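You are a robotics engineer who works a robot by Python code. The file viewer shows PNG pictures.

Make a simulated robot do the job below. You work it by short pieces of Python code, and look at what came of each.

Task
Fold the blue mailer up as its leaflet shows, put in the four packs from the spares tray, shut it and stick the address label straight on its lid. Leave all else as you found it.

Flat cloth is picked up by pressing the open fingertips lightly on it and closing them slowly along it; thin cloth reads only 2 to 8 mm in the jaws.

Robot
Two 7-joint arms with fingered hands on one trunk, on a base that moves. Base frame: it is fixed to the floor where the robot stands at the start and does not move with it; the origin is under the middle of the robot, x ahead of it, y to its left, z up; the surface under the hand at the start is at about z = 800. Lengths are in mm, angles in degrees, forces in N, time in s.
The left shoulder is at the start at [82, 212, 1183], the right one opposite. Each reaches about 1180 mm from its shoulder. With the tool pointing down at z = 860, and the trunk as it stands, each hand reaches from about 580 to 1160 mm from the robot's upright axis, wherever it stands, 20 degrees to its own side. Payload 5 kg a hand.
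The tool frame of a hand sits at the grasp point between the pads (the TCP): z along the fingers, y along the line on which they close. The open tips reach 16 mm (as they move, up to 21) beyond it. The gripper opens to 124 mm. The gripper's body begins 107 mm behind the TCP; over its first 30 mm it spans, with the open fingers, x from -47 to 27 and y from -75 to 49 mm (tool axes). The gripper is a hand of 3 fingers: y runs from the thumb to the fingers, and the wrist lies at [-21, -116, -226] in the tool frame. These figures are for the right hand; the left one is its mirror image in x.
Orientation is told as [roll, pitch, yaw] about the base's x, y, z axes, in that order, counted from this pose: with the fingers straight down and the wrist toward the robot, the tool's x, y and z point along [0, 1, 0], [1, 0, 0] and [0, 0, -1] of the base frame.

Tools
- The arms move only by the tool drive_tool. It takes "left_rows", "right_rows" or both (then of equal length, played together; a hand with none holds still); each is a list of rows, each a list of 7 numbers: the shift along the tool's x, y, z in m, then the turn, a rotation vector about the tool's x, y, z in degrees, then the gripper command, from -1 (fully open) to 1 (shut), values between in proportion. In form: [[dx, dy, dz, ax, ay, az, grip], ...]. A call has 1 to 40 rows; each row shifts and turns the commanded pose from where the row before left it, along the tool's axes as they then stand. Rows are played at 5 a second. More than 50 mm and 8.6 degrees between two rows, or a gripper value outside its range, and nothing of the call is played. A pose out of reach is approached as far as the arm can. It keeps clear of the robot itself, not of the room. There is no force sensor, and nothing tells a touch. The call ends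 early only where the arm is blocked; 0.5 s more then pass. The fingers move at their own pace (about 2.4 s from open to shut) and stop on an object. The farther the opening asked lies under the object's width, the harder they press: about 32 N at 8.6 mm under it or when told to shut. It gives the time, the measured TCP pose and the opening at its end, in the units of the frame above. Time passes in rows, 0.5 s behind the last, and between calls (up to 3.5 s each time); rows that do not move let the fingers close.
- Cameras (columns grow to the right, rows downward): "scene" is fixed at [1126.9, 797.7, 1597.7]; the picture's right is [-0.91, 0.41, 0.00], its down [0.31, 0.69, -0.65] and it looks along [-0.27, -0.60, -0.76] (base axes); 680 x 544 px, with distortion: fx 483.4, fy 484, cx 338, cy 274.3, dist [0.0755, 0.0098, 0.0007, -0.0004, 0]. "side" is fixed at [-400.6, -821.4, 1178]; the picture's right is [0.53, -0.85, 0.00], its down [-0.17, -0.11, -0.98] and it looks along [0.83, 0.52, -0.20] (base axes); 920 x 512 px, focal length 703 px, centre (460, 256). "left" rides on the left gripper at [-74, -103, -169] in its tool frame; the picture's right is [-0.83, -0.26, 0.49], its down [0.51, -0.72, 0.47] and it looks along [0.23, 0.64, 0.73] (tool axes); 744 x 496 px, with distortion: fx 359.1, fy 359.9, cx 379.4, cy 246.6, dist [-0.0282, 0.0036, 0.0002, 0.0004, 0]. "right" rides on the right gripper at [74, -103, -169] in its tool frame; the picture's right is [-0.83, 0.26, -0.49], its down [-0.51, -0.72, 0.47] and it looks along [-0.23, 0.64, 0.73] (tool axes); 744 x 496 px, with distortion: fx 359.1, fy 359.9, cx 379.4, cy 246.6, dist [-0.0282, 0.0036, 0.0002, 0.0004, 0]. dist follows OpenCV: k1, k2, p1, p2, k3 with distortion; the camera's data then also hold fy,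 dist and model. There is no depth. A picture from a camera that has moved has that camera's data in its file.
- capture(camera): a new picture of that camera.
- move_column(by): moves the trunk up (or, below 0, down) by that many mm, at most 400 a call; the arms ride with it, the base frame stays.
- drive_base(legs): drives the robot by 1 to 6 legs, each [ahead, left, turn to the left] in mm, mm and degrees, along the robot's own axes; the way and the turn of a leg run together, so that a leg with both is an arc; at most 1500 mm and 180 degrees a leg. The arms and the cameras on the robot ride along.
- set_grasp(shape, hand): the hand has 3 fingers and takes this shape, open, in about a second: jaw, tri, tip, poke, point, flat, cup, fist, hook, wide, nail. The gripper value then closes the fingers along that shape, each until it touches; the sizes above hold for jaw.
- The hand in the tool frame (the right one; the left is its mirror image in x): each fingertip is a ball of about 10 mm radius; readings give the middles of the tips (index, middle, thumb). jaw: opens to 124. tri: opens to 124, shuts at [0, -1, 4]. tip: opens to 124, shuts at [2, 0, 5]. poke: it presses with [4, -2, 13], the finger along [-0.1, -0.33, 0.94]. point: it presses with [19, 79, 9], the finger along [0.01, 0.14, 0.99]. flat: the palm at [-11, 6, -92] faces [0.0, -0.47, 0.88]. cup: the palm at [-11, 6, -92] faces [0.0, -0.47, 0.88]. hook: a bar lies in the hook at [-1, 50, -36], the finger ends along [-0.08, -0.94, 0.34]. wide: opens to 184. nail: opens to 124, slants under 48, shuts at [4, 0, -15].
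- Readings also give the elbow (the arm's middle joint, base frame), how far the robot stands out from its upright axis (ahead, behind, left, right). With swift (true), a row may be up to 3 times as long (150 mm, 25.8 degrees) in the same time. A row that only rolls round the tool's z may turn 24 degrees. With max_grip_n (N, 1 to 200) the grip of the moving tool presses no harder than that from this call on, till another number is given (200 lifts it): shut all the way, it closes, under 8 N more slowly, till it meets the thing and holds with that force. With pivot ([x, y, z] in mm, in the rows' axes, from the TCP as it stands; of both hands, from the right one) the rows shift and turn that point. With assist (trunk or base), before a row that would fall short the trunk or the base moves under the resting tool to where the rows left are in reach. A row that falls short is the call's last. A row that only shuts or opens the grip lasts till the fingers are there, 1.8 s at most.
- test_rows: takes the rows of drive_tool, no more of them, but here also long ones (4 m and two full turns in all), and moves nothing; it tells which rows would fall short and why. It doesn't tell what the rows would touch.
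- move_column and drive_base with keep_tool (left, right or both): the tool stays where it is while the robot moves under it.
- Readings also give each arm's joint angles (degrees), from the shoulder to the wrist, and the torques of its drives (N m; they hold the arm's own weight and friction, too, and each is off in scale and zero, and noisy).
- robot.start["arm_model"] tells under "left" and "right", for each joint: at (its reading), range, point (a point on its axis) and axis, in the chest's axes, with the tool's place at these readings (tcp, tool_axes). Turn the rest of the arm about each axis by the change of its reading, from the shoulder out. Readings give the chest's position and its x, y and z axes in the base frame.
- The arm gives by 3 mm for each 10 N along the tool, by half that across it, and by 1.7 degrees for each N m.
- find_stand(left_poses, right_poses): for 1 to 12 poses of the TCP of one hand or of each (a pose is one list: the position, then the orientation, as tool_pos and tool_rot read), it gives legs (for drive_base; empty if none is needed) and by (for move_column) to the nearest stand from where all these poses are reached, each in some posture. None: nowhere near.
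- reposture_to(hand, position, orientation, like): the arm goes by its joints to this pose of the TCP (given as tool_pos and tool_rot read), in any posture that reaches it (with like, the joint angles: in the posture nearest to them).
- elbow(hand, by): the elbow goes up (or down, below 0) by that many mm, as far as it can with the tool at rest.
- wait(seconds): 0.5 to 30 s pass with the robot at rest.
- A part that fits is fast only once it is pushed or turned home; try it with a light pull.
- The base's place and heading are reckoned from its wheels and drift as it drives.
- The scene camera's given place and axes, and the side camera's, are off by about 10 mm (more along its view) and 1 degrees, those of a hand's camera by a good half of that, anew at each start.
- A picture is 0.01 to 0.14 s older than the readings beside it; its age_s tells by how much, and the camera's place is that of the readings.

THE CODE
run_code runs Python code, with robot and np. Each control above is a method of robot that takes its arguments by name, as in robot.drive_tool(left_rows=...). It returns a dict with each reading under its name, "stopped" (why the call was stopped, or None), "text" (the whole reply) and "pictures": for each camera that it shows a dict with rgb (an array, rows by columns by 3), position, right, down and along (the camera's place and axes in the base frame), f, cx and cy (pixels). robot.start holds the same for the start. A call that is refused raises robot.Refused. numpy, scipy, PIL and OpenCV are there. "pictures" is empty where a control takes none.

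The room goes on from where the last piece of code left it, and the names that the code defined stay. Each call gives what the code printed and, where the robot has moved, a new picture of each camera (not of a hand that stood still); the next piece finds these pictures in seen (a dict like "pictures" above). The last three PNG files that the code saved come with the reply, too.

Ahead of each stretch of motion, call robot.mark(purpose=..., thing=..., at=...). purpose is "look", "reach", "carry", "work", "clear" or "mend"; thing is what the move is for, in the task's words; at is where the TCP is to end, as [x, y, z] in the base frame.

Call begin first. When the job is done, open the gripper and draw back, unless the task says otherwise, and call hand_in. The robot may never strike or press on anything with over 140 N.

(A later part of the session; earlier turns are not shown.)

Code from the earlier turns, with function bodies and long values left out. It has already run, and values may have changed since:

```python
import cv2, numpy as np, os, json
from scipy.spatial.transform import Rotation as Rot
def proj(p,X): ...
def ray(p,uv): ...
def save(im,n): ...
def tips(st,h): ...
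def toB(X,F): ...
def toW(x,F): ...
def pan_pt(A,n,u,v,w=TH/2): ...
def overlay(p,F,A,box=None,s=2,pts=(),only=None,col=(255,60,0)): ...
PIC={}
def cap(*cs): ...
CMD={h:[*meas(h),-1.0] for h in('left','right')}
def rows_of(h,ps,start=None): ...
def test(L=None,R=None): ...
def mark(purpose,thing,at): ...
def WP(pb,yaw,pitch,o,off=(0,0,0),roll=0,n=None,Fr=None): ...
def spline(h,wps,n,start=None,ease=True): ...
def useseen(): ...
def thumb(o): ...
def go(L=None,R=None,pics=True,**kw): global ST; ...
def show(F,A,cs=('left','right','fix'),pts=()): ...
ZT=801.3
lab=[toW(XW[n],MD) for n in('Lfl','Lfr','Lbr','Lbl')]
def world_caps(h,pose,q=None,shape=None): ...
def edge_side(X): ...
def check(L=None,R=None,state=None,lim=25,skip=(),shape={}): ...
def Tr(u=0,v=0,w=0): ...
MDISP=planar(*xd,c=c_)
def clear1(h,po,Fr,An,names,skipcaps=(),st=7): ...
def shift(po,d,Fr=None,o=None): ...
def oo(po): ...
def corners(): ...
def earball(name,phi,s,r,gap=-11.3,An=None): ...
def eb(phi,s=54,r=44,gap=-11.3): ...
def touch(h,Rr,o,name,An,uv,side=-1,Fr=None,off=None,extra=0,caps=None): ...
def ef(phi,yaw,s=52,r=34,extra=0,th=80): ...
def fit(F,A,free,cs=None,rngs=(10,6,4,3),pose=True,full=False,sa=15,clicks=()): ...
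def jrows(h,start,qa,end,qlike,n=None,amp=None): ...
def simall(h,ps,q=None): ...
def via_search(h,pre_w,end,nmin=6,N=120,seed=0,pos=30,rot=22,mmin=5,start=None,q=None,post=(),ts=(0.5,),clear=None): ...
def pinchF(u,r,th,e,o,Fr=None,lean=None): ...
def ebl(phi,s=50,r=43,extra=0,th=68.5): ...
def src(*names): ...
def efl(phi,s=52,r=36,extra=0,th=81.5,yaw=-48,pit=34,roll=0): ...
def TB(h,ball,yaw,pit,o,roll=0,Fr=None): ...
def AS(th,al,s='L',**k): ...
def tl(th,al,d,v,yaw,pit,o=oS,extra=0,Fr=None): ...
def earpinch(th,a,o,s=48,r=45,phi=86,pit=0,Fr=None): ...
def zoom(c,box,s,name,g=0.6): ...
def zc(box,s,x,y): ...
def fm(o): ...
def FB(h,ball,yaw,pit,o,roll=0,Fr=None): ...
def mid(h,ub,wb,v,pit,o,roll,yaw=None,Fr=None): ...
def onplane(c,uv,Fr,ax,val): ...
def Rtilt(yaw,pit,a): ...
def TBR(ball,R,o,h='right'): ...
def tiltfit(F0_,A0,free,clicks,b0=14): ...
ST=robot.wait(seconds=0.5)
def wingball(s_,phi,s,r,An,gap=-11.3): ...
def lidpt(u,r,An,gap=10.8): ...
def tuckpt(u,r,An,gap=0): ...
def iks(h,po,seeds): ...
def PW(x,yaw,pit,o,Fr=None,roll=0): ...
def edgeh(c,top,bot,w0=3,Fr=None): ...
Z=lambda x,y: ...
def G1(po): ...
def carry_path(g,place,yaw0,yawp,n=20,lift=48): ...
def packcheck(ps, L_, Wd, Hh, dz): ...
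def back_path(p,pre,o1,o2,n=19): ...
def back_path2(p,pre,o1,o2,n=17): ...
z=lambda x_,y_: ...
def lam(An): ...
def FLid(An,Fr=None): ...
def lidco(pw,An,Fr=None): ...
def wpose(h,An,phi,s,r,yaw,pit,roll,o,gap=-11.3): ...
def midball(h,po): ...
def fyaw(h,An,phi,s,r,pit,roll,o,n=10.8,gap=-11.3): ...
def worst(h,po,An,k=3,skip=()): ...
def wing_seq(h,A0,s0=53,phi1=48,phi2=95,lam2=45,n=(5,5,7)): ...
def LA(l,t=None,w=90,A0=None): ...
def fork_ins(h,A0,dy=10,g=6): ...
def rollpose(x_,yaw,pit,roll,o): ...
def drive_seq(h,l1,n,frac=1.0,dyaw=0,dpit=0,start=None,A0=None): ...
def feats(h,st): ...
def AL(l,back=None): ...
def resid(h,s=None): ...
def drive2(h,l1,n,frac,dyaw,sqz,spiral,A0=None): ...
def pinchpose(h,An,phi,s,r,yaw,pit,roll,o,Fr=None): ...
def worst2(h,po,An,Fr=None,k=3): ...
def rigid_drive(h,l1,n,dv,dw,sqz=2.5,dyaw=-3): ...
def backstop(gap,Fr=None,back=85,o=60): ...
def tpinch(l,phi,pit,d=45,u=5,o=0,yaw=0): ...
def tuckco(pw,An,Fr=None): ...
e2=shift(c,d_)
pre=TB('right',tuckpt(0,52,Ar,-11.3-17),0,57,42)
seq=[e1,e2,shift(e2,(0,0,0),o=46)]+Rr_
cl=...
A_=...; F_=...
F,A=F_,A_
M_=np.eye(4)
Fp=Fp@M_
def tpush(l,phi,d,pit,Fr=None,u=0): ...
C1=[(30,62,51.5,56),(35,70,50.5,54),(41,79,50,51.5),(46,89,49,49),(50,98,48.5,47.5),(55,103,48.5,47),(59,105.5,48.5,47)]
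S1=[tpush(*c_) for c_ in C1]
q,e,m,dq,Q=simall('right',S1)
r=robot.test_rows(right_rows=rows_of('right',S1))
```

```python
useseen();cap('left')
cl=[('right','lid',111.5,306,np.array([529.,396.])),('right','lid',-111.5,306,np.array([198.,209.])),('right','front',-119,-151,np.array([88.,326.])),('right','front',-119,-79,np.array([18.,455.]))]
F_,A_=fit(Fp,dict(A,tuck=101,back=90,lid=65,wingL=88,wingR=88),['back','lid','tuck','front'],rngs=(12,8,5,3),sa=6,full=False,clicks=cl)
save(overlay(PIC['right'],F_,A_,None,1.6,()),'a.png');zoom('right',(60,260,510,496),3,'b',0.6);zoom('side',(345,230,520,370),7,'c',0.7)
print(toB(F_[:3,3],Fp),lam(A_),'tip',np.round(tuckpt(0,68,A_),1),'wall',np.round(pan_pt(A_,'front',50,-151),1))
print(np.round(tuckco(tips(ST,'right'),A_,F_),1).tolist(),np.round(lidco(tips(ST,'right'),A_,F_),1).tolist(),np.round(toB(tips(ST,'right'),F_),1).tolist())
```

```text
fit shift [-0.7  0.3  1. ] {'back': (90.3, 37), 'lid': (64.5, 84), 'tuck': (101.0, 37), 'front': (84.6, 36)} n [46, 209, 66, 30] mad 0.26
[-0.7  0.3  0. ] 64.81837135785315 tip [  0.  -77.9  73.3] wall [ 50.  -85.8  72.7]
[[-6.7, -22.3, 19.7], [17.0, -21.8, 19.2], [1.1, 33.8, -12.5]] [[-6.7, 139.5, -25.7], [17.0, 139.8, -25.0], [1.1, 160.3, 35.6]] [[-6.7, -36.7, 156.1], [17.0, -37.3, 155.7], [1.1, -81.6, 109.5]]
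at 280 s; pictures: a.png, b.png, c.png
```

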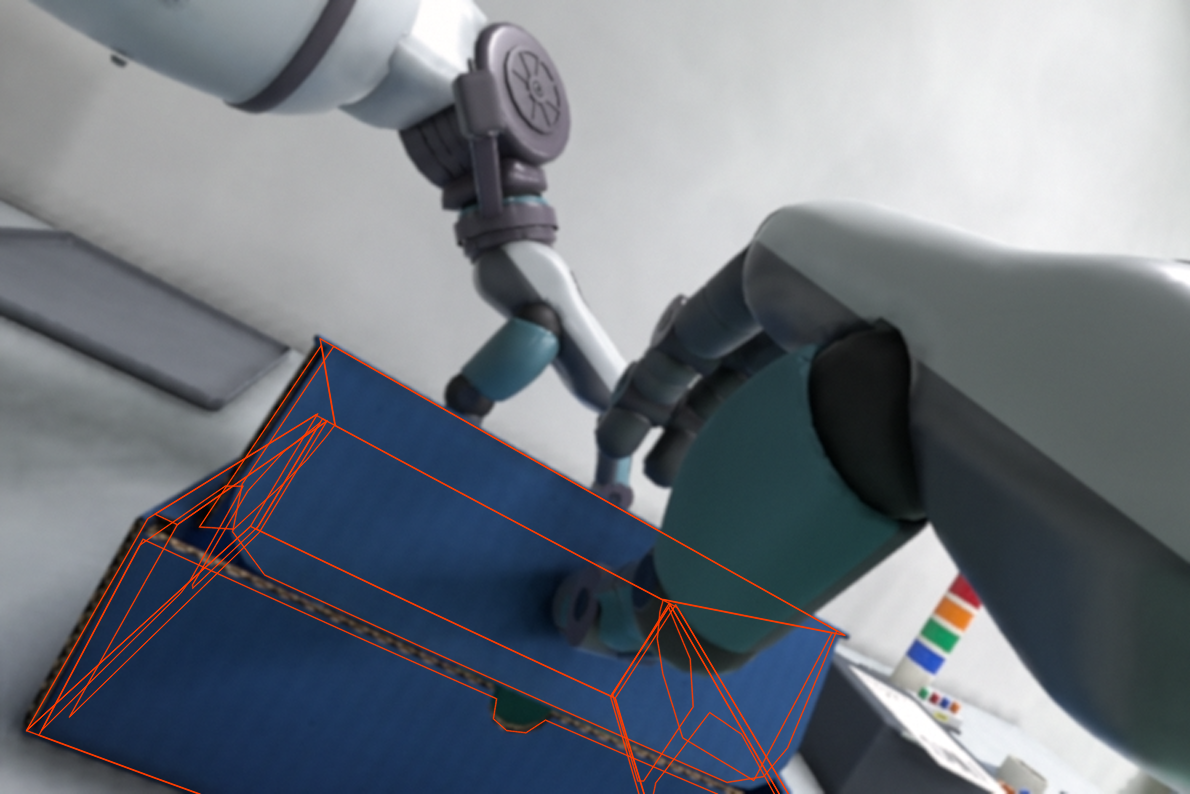

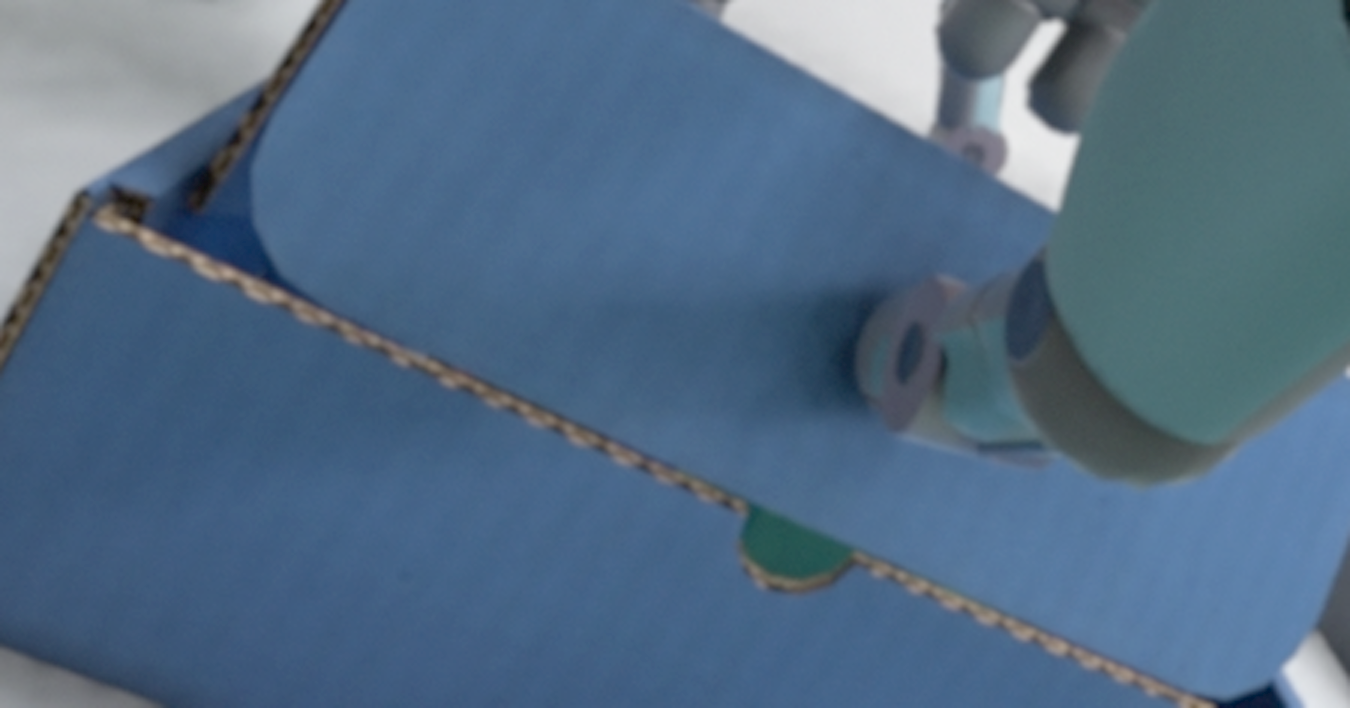

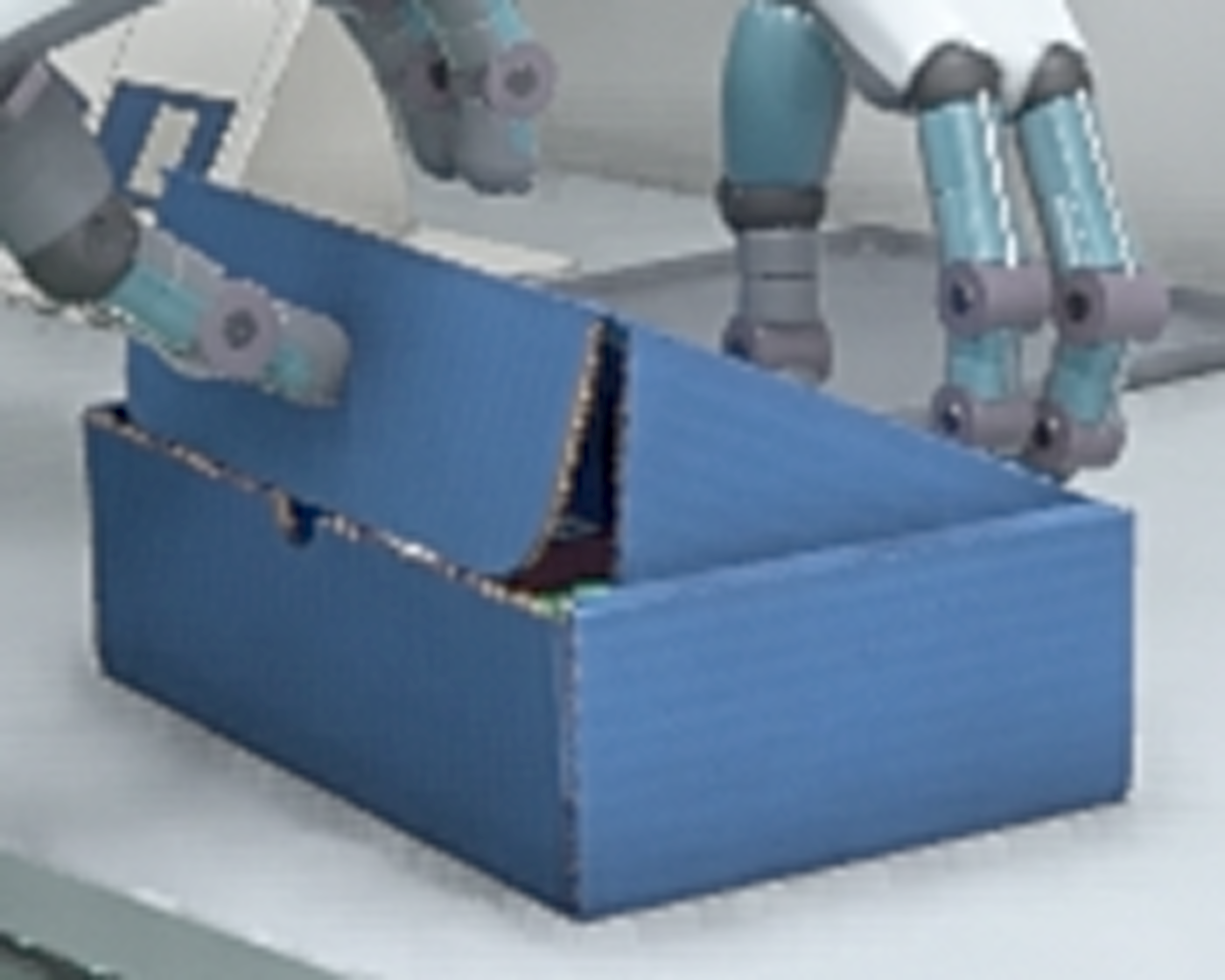

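```python
F,A=F_,A_
c=tuple(CMD['right']);S2=[shift(c,(0,3.5,0)),shift(c,(0,3,-6.5)),shift(c,(0,1.5,-13.5))]
mark('work','tuck the flap of the mailer lid inside the front wall',S2[-1][0])
go(None,S2);print(resid('right'),resid('left'))
```

```text
t 281.2
left B [-1.5 93.8 62.6] err [ 0.4 -4.1 -0.1] rot [ 0.2 -0.  -0.2] open 60.2 q [98.2, 32.7, -66.1, 79.5, 101.0, -67.6, -37.7] elbow [-452. -175.  229.]
   tips [[39.1, 88.5, 61.7], [37.6, 112.4, 58.2], [-42.2, 90.6, 55.6]] tool [[-8.2, 39.7, 5.7], [16.0, 40.1, 5.5], [1.0, -41.3, 3.3]] tq [41.71, -3.59, 13.96, 2.4, 2.38, 0.46, -0.78]
right B [ -0.5 -60.1 122. ] err [-0.6 -1.9 -0.4] rot [-0.3  0.   0.2] open 43.9 q [66.1, 33.7, -64.1, 135.6, 151.4, 79.7, -113.8] elbow [ 415. -437.   48.]
   tips [[-8.2, -35.4, 141.5], [15.5, -36.1, 141.1], [-0.2, -80.2, 97.6]] tool [[8.1, 31.0, 4.5], [-15.6, 30.5, 4.5], [-0.5, -31.6, 2.1]] tq [24.26, 5.23, 12.44, 9.39, -1.37, -0.63, 0.33]
[-0.6  0.3 -0.1] [ 0.9 -0.6  0.1]
at 281 s; pictures: scene, right, side
```

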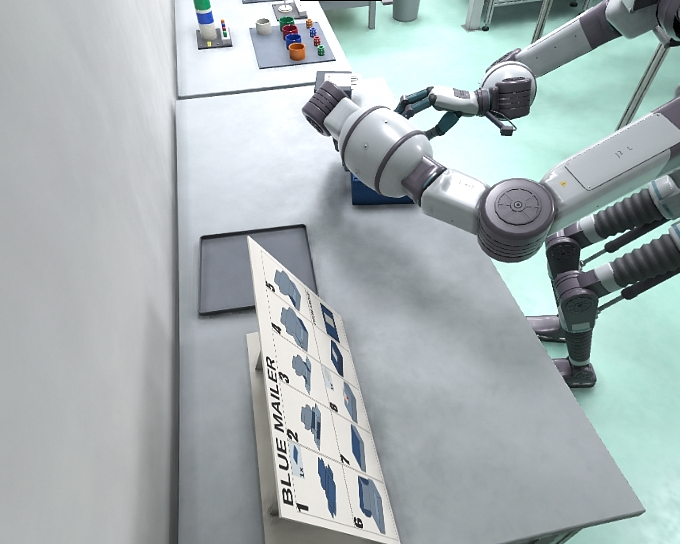

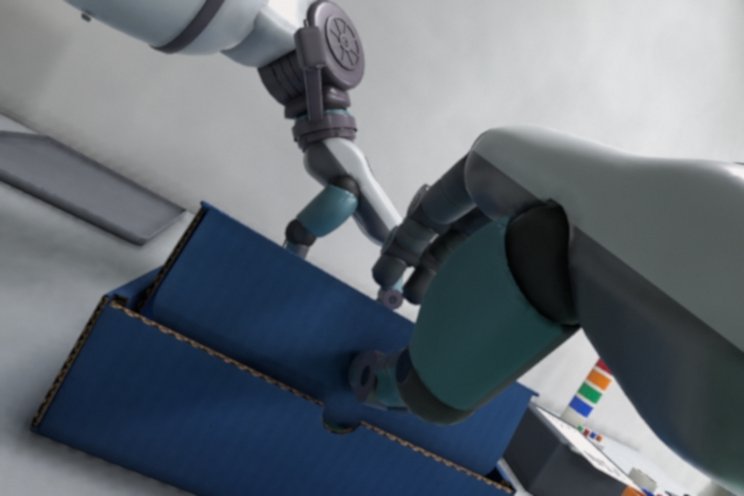

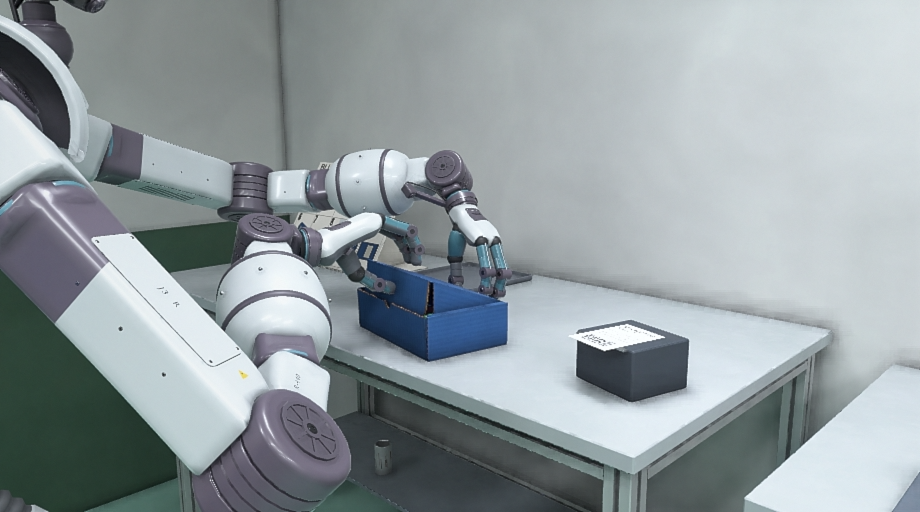

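```python
c=tuple(CMD['right'])
def fpress(l,e,pit,o,extra=0): 
    An=LA(l,95,90,dict(A,back=90));return shift(FB('right',lidpt(4,154.5-e,An,-10.8),0,pit,o),(0,0,-extra))
S3=[shift(c,(0,-3,-9.5)),fpress(70,17,42,52),fpress(76,17,42,52),fpress(82,18,42.5,52),fpress(87,19,43,52),fpress(90,19,43,52),fpress(91,19,43,52,1.0)]
for po in S3:
    o=62*(1-po[2]);print(np.round(toB(po[0]+po[1]@thumb(o),F),1),np.round(toB(po[0]+po[1]@fm(o),F),1),round(min(clear1('right',po,F,A,['front']).values()),1))
q,e,m,dq,Q=simall('right',S3);print(np.round(Q[-1]),e,m,dq)
check(None,S3,None,lim=40,skip=('packs',))
r=robot.test_rows(right_rows=rows_of('right',S3));print(r['text'][:100])
```

```text
[ -0.6 -80.1  86.3] [  4.3 -37.2 132.1] 6.0
[  -0.2 -100.7   82.1] [  4.  -46.5 130.7] 8.7
[  -0.3 -106.    68.7] [  4.  -51.8 117.2] 10.5
[  -0.3 -108.5   54.2] [  4.  -54.7 103.2] 13.3
[  -0.2 -109.1   41.9] [  4.  -55.7  91.4] 15.0
[  -0.2 -109.9   34.8] [  4.  -56.5  84.3] 16.4
[  -0.2 -110.    31.4] [  4.  -56.7  80.9] 17.1
[  61.   36.  -67.  135.  149.   78. -111.] 0.27174429495485264 6.738059370823038 6.667457416645789
  joints {'right': (7, 2, array([  64.,   35.,  -65.,  137.,  155.,   81., -114.]))} {'left': array([ 98.,  33., -66.,  80., 101., -68., -38.]), 'right': array([  61.,   36.,  -67.,  135.,  149.,   78., -111.])}
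every row is in reach
right fingertips at the last pose, as now bent (base frame): [[532.0, -99.0, 8
at 281 s; pictures: scene, side
```

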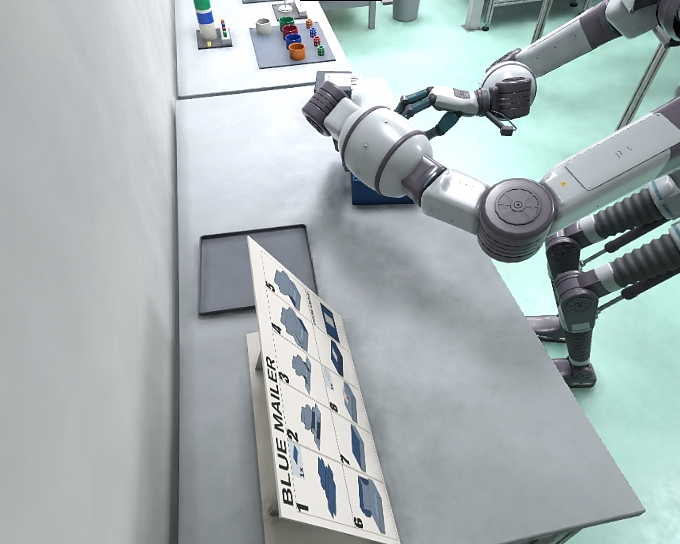

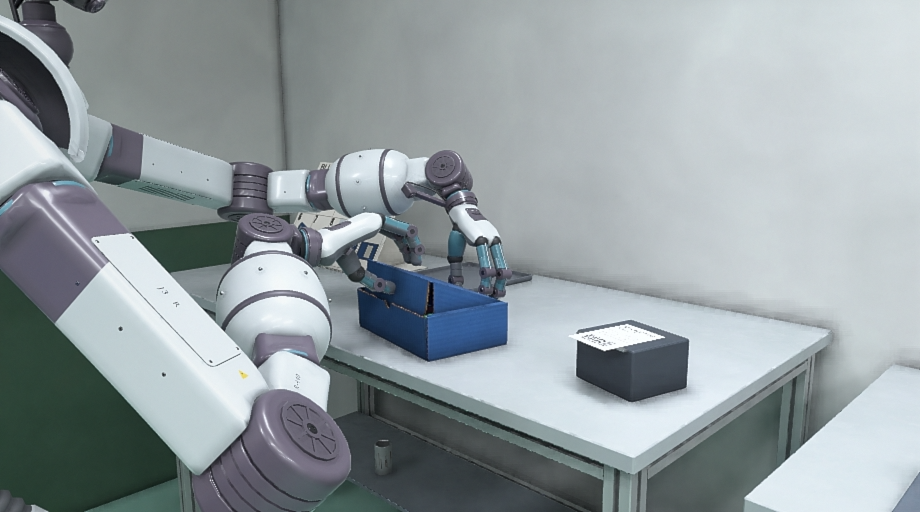

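```python
mark('work','shut the mailer lid and press it home',S3[-1][0])
go(None,S3);print(resid('right'),resid('left'))
```

```text
t 283.1
left B [-0.3 92.5 61.7] err [ 1.6 -5.4 -1. ] rot [ 0.2 -0.  -0.2] open 59.4 q [98.2, 32.7, -66.1, 79.6, 101.0, -67.7, -37.6] elbow [-452. -175.  229.]
   tips [[40.3, 87.2, 60.8], [38.8, 111.1, 57.3], [-39.5, 87.7, 54.5]] tool [[-8.2, 39.7, 5.7], [16.0, 40.1, 5.5], [-0.6, -40.0, 3.9]] tq [42.25, -1.51, 15.17, 1.4, 1.57, 1.16, -0.86]
right B [  0.9 -85.8  59.9] err [ 0.6 -0.1 -0.1] rot [ 0.  -0.1 -0.1] open 51.9 q [61.1, 35.6, -66.4, 134.8, 148.9, 77.6, -111.2] elbow [ 423. -472.   34.]
   tips [[-6.6, -55.8, 80.4], [16.4, -55.3, 81.0], [0.2, -111.1, 30.6]] tool [[7.5, 35.9, 5.4], [-15.5, 36.7, 5.4], [0.7, -38.5, 4.2]] tq [21.42, 6.01, 10.71, 12.09, -1.07, -0.47, 0.36]
[-0.3  0.3 -0. ] [0.1 0.1 0. ]
at 283 s; pictures: scene, right, side
```

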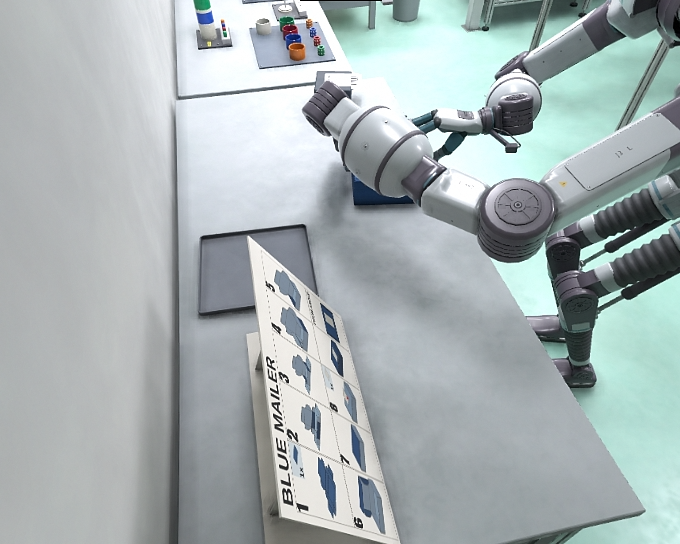

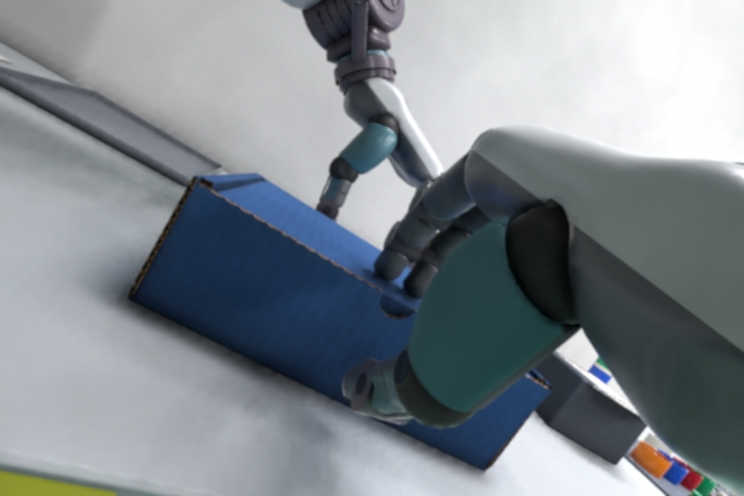

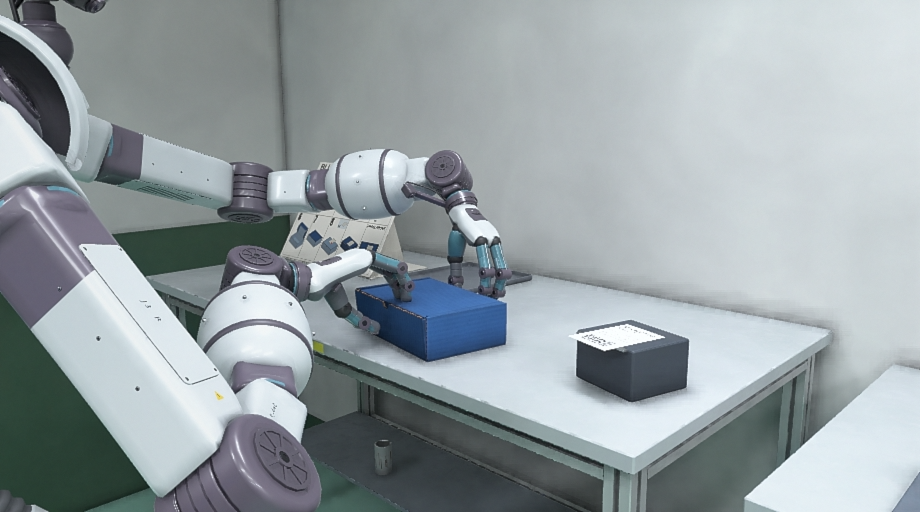

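```python
useseen();cap('left')
print('lab',np.round(lab,1).tolist());print('MDISP',np.round(MDISP,3).tolist())
labw=(np.c_[lab,np.ones(len(lab))]@MDISP.T)[:,:3];print(np.round(toB(labw,F),1).tolist())
zoom('left',(240,20,440,190),7,'a',0.8);zoom('side',(555,305,705,410),9,'b',0.8);zoom('scene',(300,55,375,120),14,'c',0.9)
for c in('left','side','scene'): print(c,np.round(proj(PIC[c],labw),1).tolist())
```

```text
lab [[505.3, -429.4, 876.6], [461.0, -491.1, 875.3], [553.0, -557.8, 876.8], [597.2, -496.1, 877.8]]
MDISP [[0.988, -0.153, 0.0, -81.004], [0.153, 0.988, 0.0, -96.196], [0.0, 0.0, 1.0, 0.0], [0.0, 0.0, 0.0, 1.0]]
[[326.1, 35.0, 74.7], [401.9, 30.7, 73.4], [408.8, 144.1, 74.9], [332.9, 148.3, 75.9]]
left [[371.1, 60.9], [366.5, 40.4], [290.7, 77.0], [285.9, 101.2]]
side [[568.7, 335.9], [605.1, 351.2], [665.5, 336.9], [627.3, 323.5]]
scene [[361.5, 86.3], [361.6, 74.2], [325.0, 73.3], [323.7, 85.4]]
at 283 s; pictures: a.png, b.png, c.png
```

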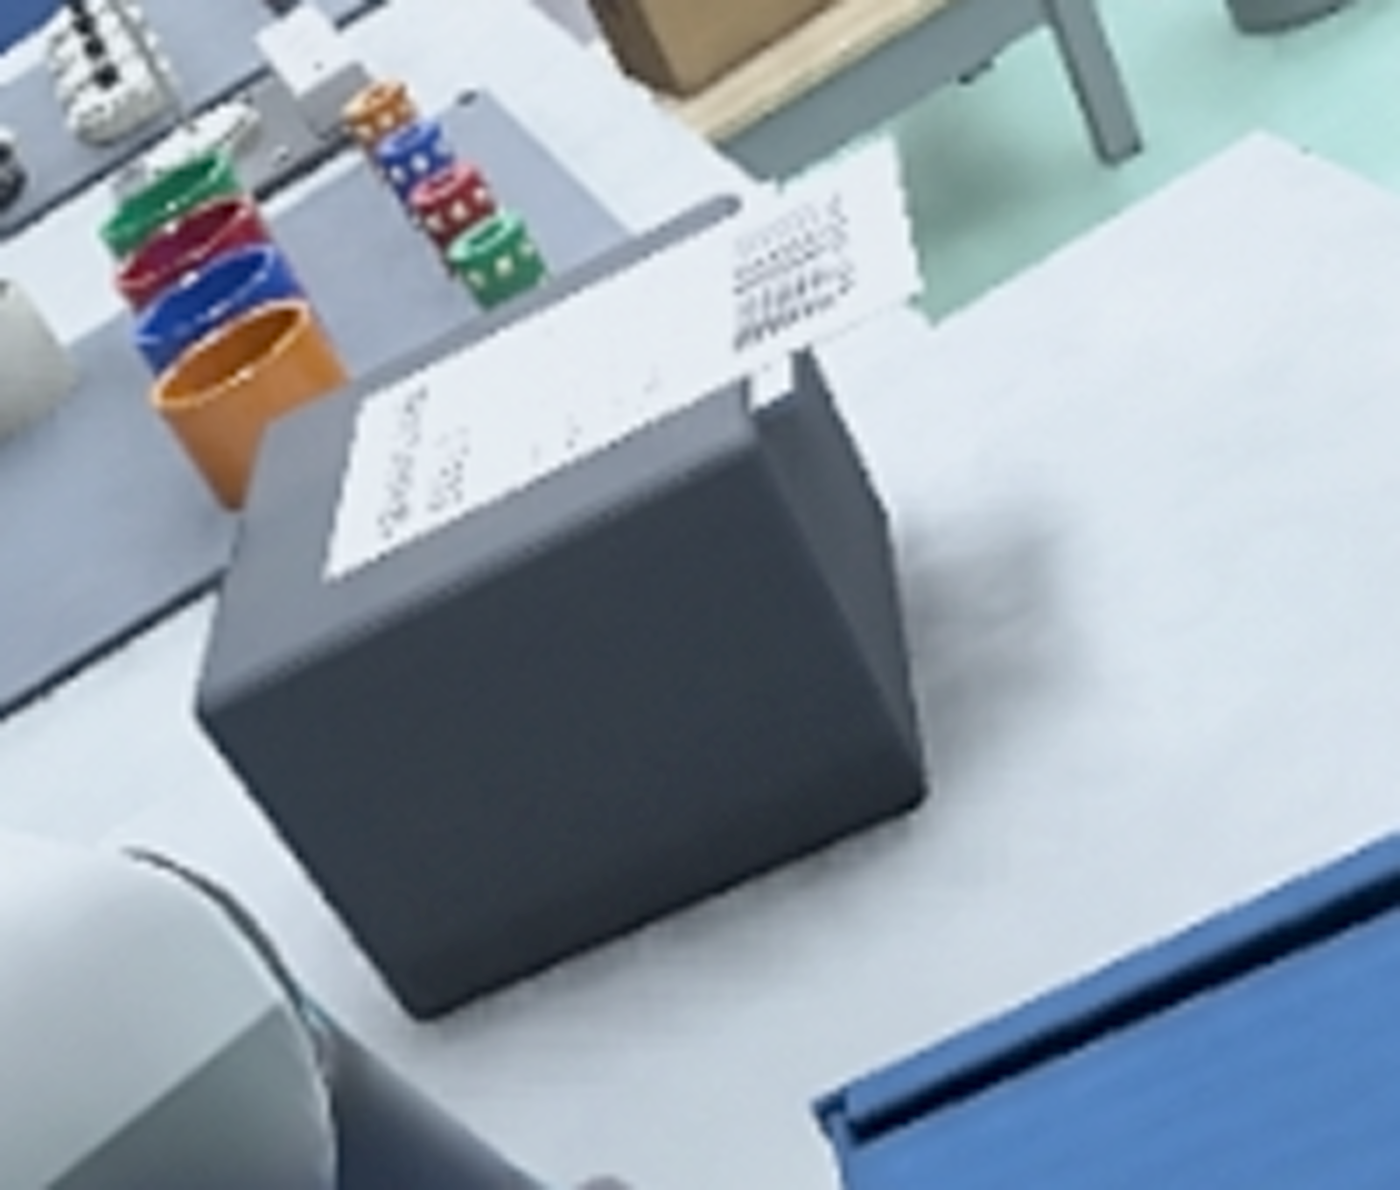

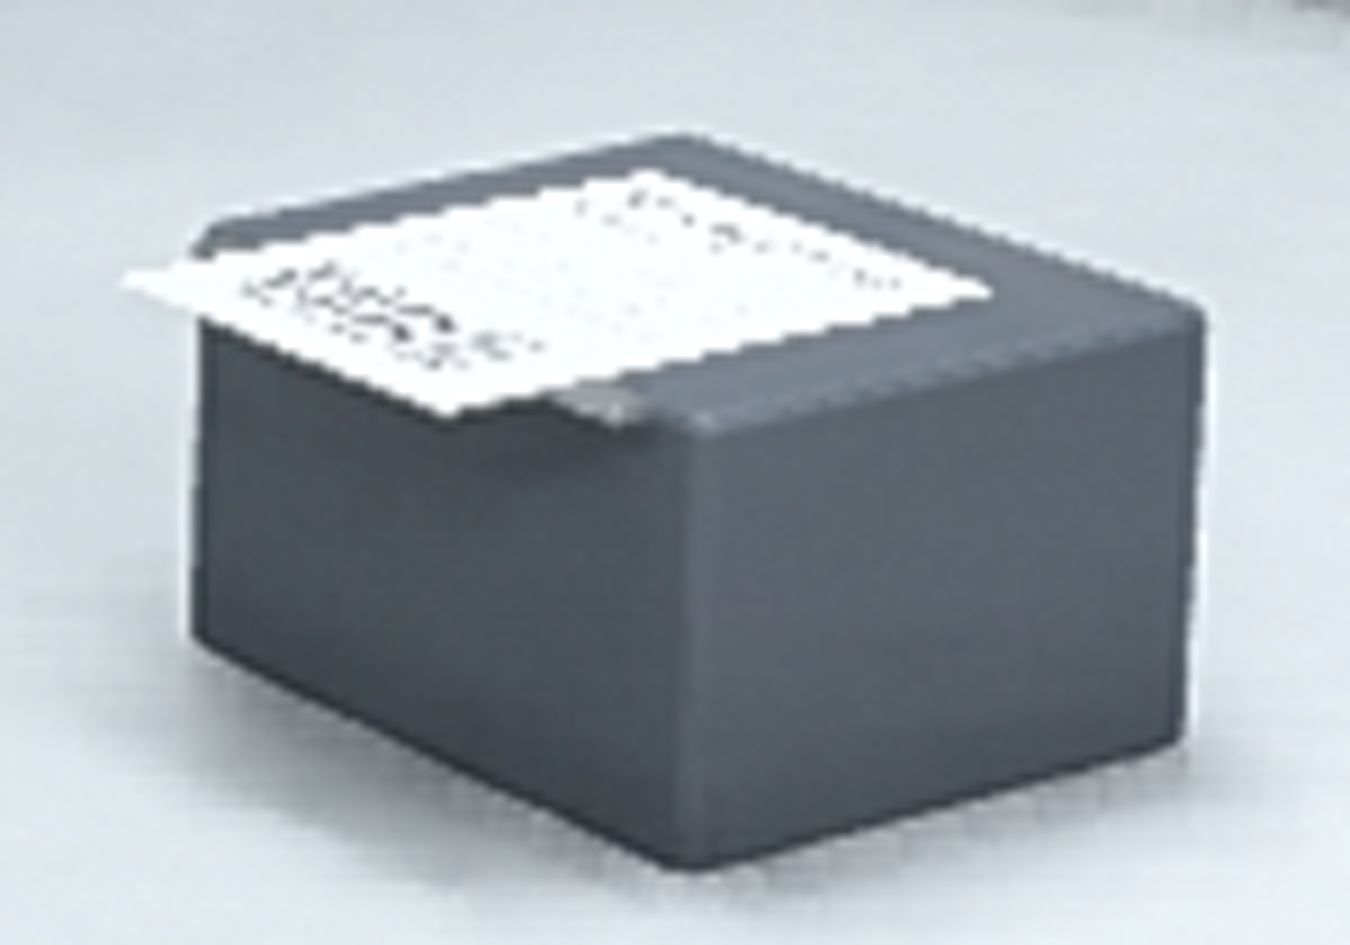

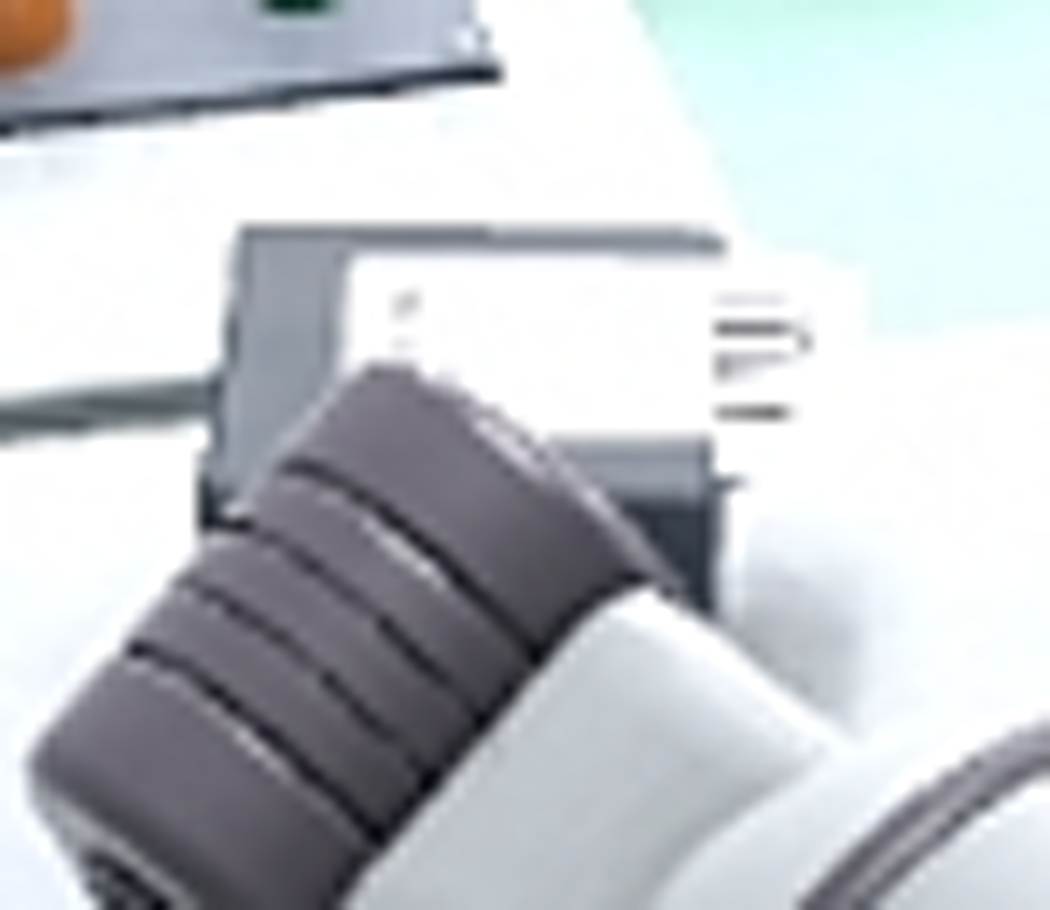

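```python
bl=(240,20,440,190);bs_=(555,305,705,410)
PL={'FL':((922,298),(118,278)),'FR':((893,135),(445,412)),'BL':((327,578),(650,172)),'BR':((362,397),(995,292))}
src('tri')
def tri2(obs):
    M=np.zeros((3,3));b=np.zeros(3)
    for c,uv in obs:
        d=ray(PIC[c],np.array(uv,float));d=d/np.linalg.norm(d);o=np.array(PIC[c]['position']);Pm=np.eye(3)-np.outer(d,d);M+=Pm;b+=Pm@o
    return np.linalg.solve(M,b)
for k,(a,b) in PL.items():
    print(k,np.round(toB(tri2([('left',zc(bl,7,*a)),('side',zc(bs_,9,*b))]),F),1),np.round(onplane('left',zc(bl,7,*a),F,2,75),1),np.round(onplane('side',zc(bs_,9,*b),F,2,75),1))
print('peel',np.round(onplane('left',zc(bl,7,793,390),F,2,74),1),np.round(onplane('left',zc(bl,7,752,405),F,2,74),1),np.round(onplane('side',zc(bs_,9,615,422),F,2,74),1),'base FL',np.round(onplane('left',zc(bl,7,925,800),F,2,0),1),'base FR',np.round(onplane('side',zc(bs_,9,695,872),F,2,0),1))
print([round(edge_side(toW([u_,-80,0],F))) for u_ in(0,200,290,365,440)])
```

```text
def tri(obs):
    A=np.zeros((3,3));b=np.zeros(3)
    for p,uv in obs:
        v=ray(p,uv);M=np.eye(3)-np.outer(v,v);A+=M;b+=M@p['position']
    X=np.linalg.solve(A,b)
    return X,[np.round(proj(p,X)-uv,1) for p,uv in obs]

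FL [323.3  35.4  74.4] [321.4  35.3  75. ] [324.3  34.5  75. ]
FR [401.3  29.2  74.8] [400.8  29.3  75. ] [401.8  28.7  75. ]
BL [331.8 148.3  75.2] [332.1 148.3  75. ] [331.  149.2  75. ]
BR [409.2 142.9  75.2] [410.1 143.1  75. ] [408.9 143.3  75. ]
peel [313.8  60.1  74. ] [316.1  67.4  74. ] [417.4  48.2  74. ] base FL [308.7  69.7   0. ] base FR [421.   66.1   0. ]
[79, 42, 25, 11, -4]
at 283 s; pictures: none, as the robot has not moved
```

```python
LC=np.array([[323.3,35.4,74.8],[401.3,29.2,74.8],[409.2,142.9,75.1],[331.8,148.3,75.1]]);LCw=toW(LC,F)
lyaw=-4.1;ldir=np.array([np.sin(np.radians(4.1)),np.cos(np.radians(4.1)),0]);lfe=(LC[0]+LC[1])/2
def lpinch(dd,o,pit=74,du=-2,dw=0): return WP(lfe+ldir*dd+[du,0,dw],lyaw,pit,o,off=(0,-0.8,4.4))
gL=lpinch(12.5,36);preLab=lpinch(-28,36)
c=tuple(CMD['right'])
W=[shift(c,(2,-6,20)),WP((90,-92,104),-1,53,48),WP((250,-62,96),-3,68,38),preLab]
Rp=spline('right',W,13)
q,e,m,dq,Q=simall('right',Rp+[gL]);print(len(Rp),np.round(Q).tolist(),e,m,dq)
Acl=LA(91,90,90,dict(A,back=89))
cL=tuple(CMD['left'])
waitL=WP((16,72,128),-84.3+1,0,30,roll=-4)
Lp=spline('left',[shift(cL,(0,10,14)),shift(cL,(6,6,48),o=44),waitL],7)
check(Lp,Rp+[gL],(F,Acl),lim=45,skip=('packs','label'))
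for nm,a,b,r in world_caps('right',gL,Q[-1])[9:]:
    print(nm,[ round(np.hypot(max(0,-edge_side(x_)),max(0,x_[2]-ZT))-r) for x_ in(a,b)])
test(Lp,Rp+[gL])
```

```text
13 [[62.0, 36.0, -66.0, 137.0, 151.0, 79.0, -113.0], [61.0, 38.0, -65.0, 138.0, 148.0, 78.0, -111.0], [60.0, 43.0, -64.0, 139.0, 145.0, 74.0, -108.0], [58.0, 49.0, -62.0, 139.0, 141.0, 70.0, -102.0], [56.0, 53.0, -61.0, 138.0, 136.0, 66.0, -96.0], [54.0, 58.0, -59.0, 136.0, 131.0, 62.0, -89.0], [52.0, 61.0, -58.0, 134.0, 124.0, 60.0, -81.0], [50.0, 64.0, -56.0, 130.0, 118.0, 58.0, -73.0], [50.0, 65.0, -55.0, 126.0, 114.0, 57.0, -66.0], [50.0, 66.0, -54.0, 122.0, 111.0, 56.0, -61.0], [51.0, 66.0, -54.0, 119.0, 107.0, 55.0, -56.0], [51.0, 66.0, -53.0, 115.0, 105.0, 54.0, -52.0], [52.0, 65.0, -53.0, 112.0, 102.0, 54.0, -48.0], [55.0, 61.0, -53.0, 107.0, 102.0, 50.0, -48.0]] 0.016671851075853714 4.601768802134217 8.007326125800262
  near ('right', 'idx', 'disp') 21.3 row 13
  near ('right', 'mid', 'disp') 21.2 row 13
  near ('right', 'thb', 'disp') 19.1 row 13
  near ('right', 'palm', 'table') 33.3 row 13
  joints {'left': (45, 3, array([102.,  32., -65.,  79., 102., -70., -35.])), 'right': (5, 3, array([  58.,   49.,  -62.,  139.,  141.,   70., -102.]))} {'left': array([105.,  33., -69.,  88.,  95., -69., -25.]), 'right': array([ 55.,  61., -53., 107., 102.,  50., -48.])}
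palm [37, 115]
palm [39, 115]
flange [34, 47]
cam [21, 31]
cam [41, 70]
wrist [50, 50]
fore [175, 223]
fore [239, 482]
14 rows: every row is in reach
left fingertips at the last pose, as now bent (base frame): [[618.0, -209.0, 924.0], [641.0, -216.0, 923.0], [649.0, -135.0, 925.0]]
right fingertips at the last pose, as now bent (base frame): [[492.0, -477.0, 911.0], [482.0, -499.0, 911.0], [470.0, -473.0, 841.0]]
at 283 s; pictures: scene, side
```

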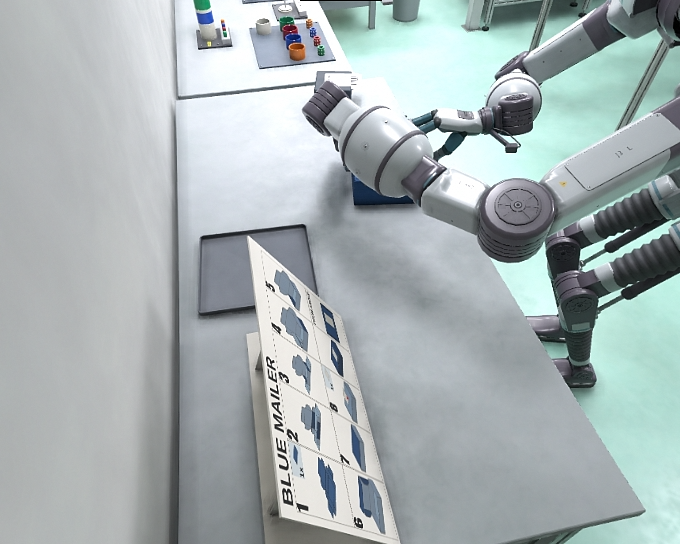

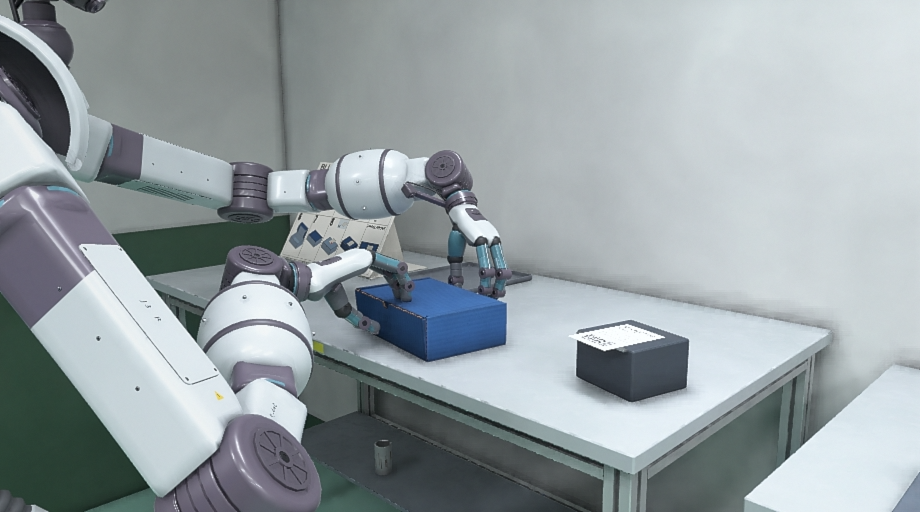

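```python
mark('clear','shut mailer lid',Rp[1][0])
go(Lp[:2],Rp[:2])
```

```text
t 284.1
left B [ -0.7 104.4  80.8] err [ 0.2 -3.6 -1.6] rot [ 0.2 -0.  -0.2] open 57.7 q [99.6, 31.9, -65.4, 77.8, 101.5, -69.3, -37.8] elbow [-444. -171.  243.]
   tips [[38.4, 98.7, 80.3], [38.0, 122.7, 76.5], [-40.0, 99.6, 73.6]] tool [[-8.5, 38.2, 5.2], [15.7, 39.7, 5.5], [-0.6, -40.0, 3.9]] tq [43.18, -1.89, 14.91, 1.54, 1.72, 1.17, -0.8]
right B [ 15.8 -96.5  90.9] err [-0.8 -0.2 -0.2] rot [ 0.  -0.1  0.2] open 51.2 q [61.5, 38.2, -65.9, 138.3, 147.6, 78.1, -111.0] elbow [ 440. -479.   47.]
   tips [[7.9, -68.4, 112.1], [32.3, -68.0, 111.9], [16.0, -120.0, 61.7]] tool [[7.9, 34.8, 5.4], [-16.5, 34.9, 5.9], [-0.2, -37.3, 3.4]] tq [21.81, 6.13, 11.23, 12.81, -1.75, -0.65, 0.33]
at 284 s; pictures: scene, right, left, side
```

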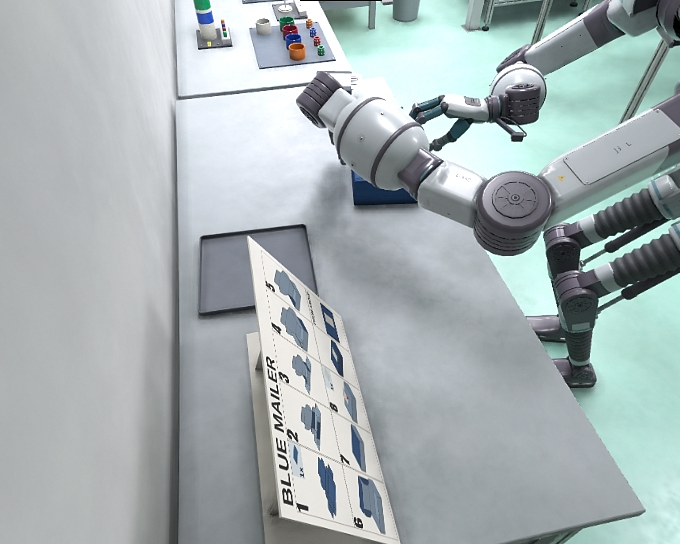

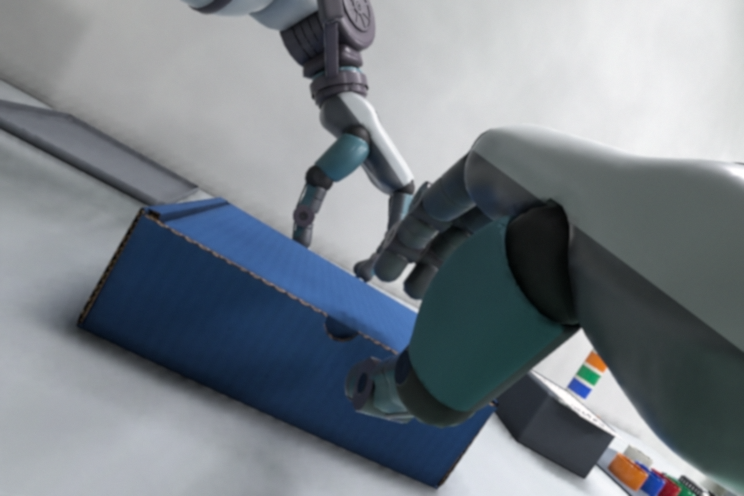

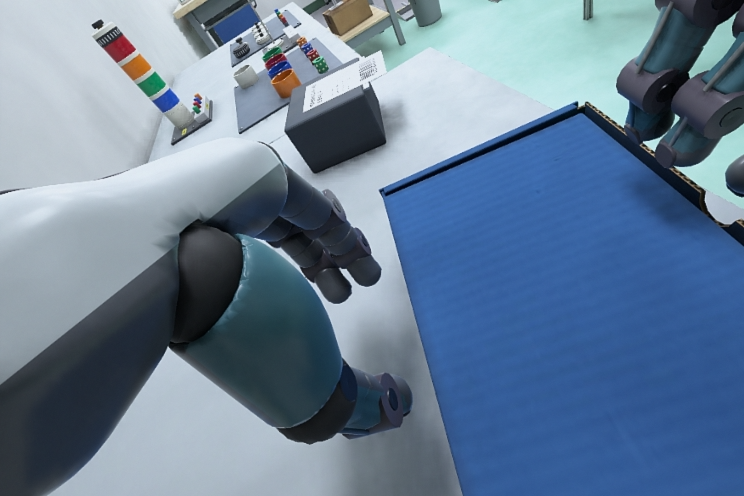

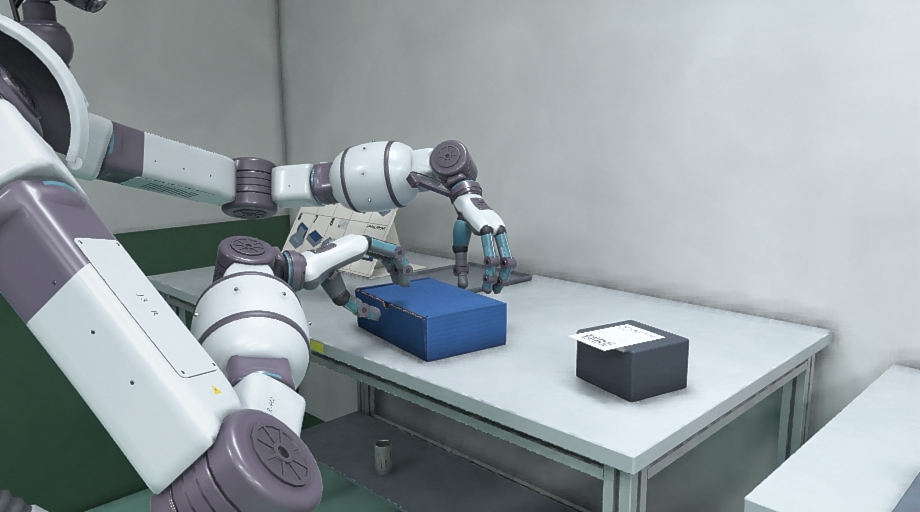

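```python
mark('reach','address label on the dispenser',Rp[-1][0])
go(Lp[2:],Rp[2:])
```

```text
t 286.8
left B [ 18.4  67.1 125.8] err [ 2.4 -4.9 -2.2] rot [ 0.2 -0.4 -0.3] open 31.7 q [104.2, 33.8, -68.4, 88.9, 94.5, -68.8, -25.5] elbow [-457. -167.  273.]
   tips [[42.9, 61.3, 121.3], [42.2, 84.9, 121.6], [-6.5, 64.4, 122.7]] tool [[-8.1, 23.6, 5.2], [15.3, 25.6, 3.4], [0.3, -25.1, 2.9]] tq [41.73, -3.6, 15.94, -0.78, 1.21, 1.24, -0.85]
right B [358.    1.1  74.9] err [-0.   0.7 -1.9] rot [-0.1  0.1  0.4] open 38.0 q [52.4, 65.1, -54.0, 111.3, 102.3, 53.8, -47.7] elbow [ 579. -608.  176.]
   tips [[350.8, 13.0, 100.1], [373.8, 13.2, 100.2], [357.7, -4.1, 46.0]] tool [[8.0, 27.4, 4.0], [-14.9, 28.0, 5.6], [-0.1, -29.2, 3.0]] tq [20.97, 23.2, 16.0, 9.58, -0.8, 1.34, 0.37]
at 287 s; pictures: scene, right, left, side
```

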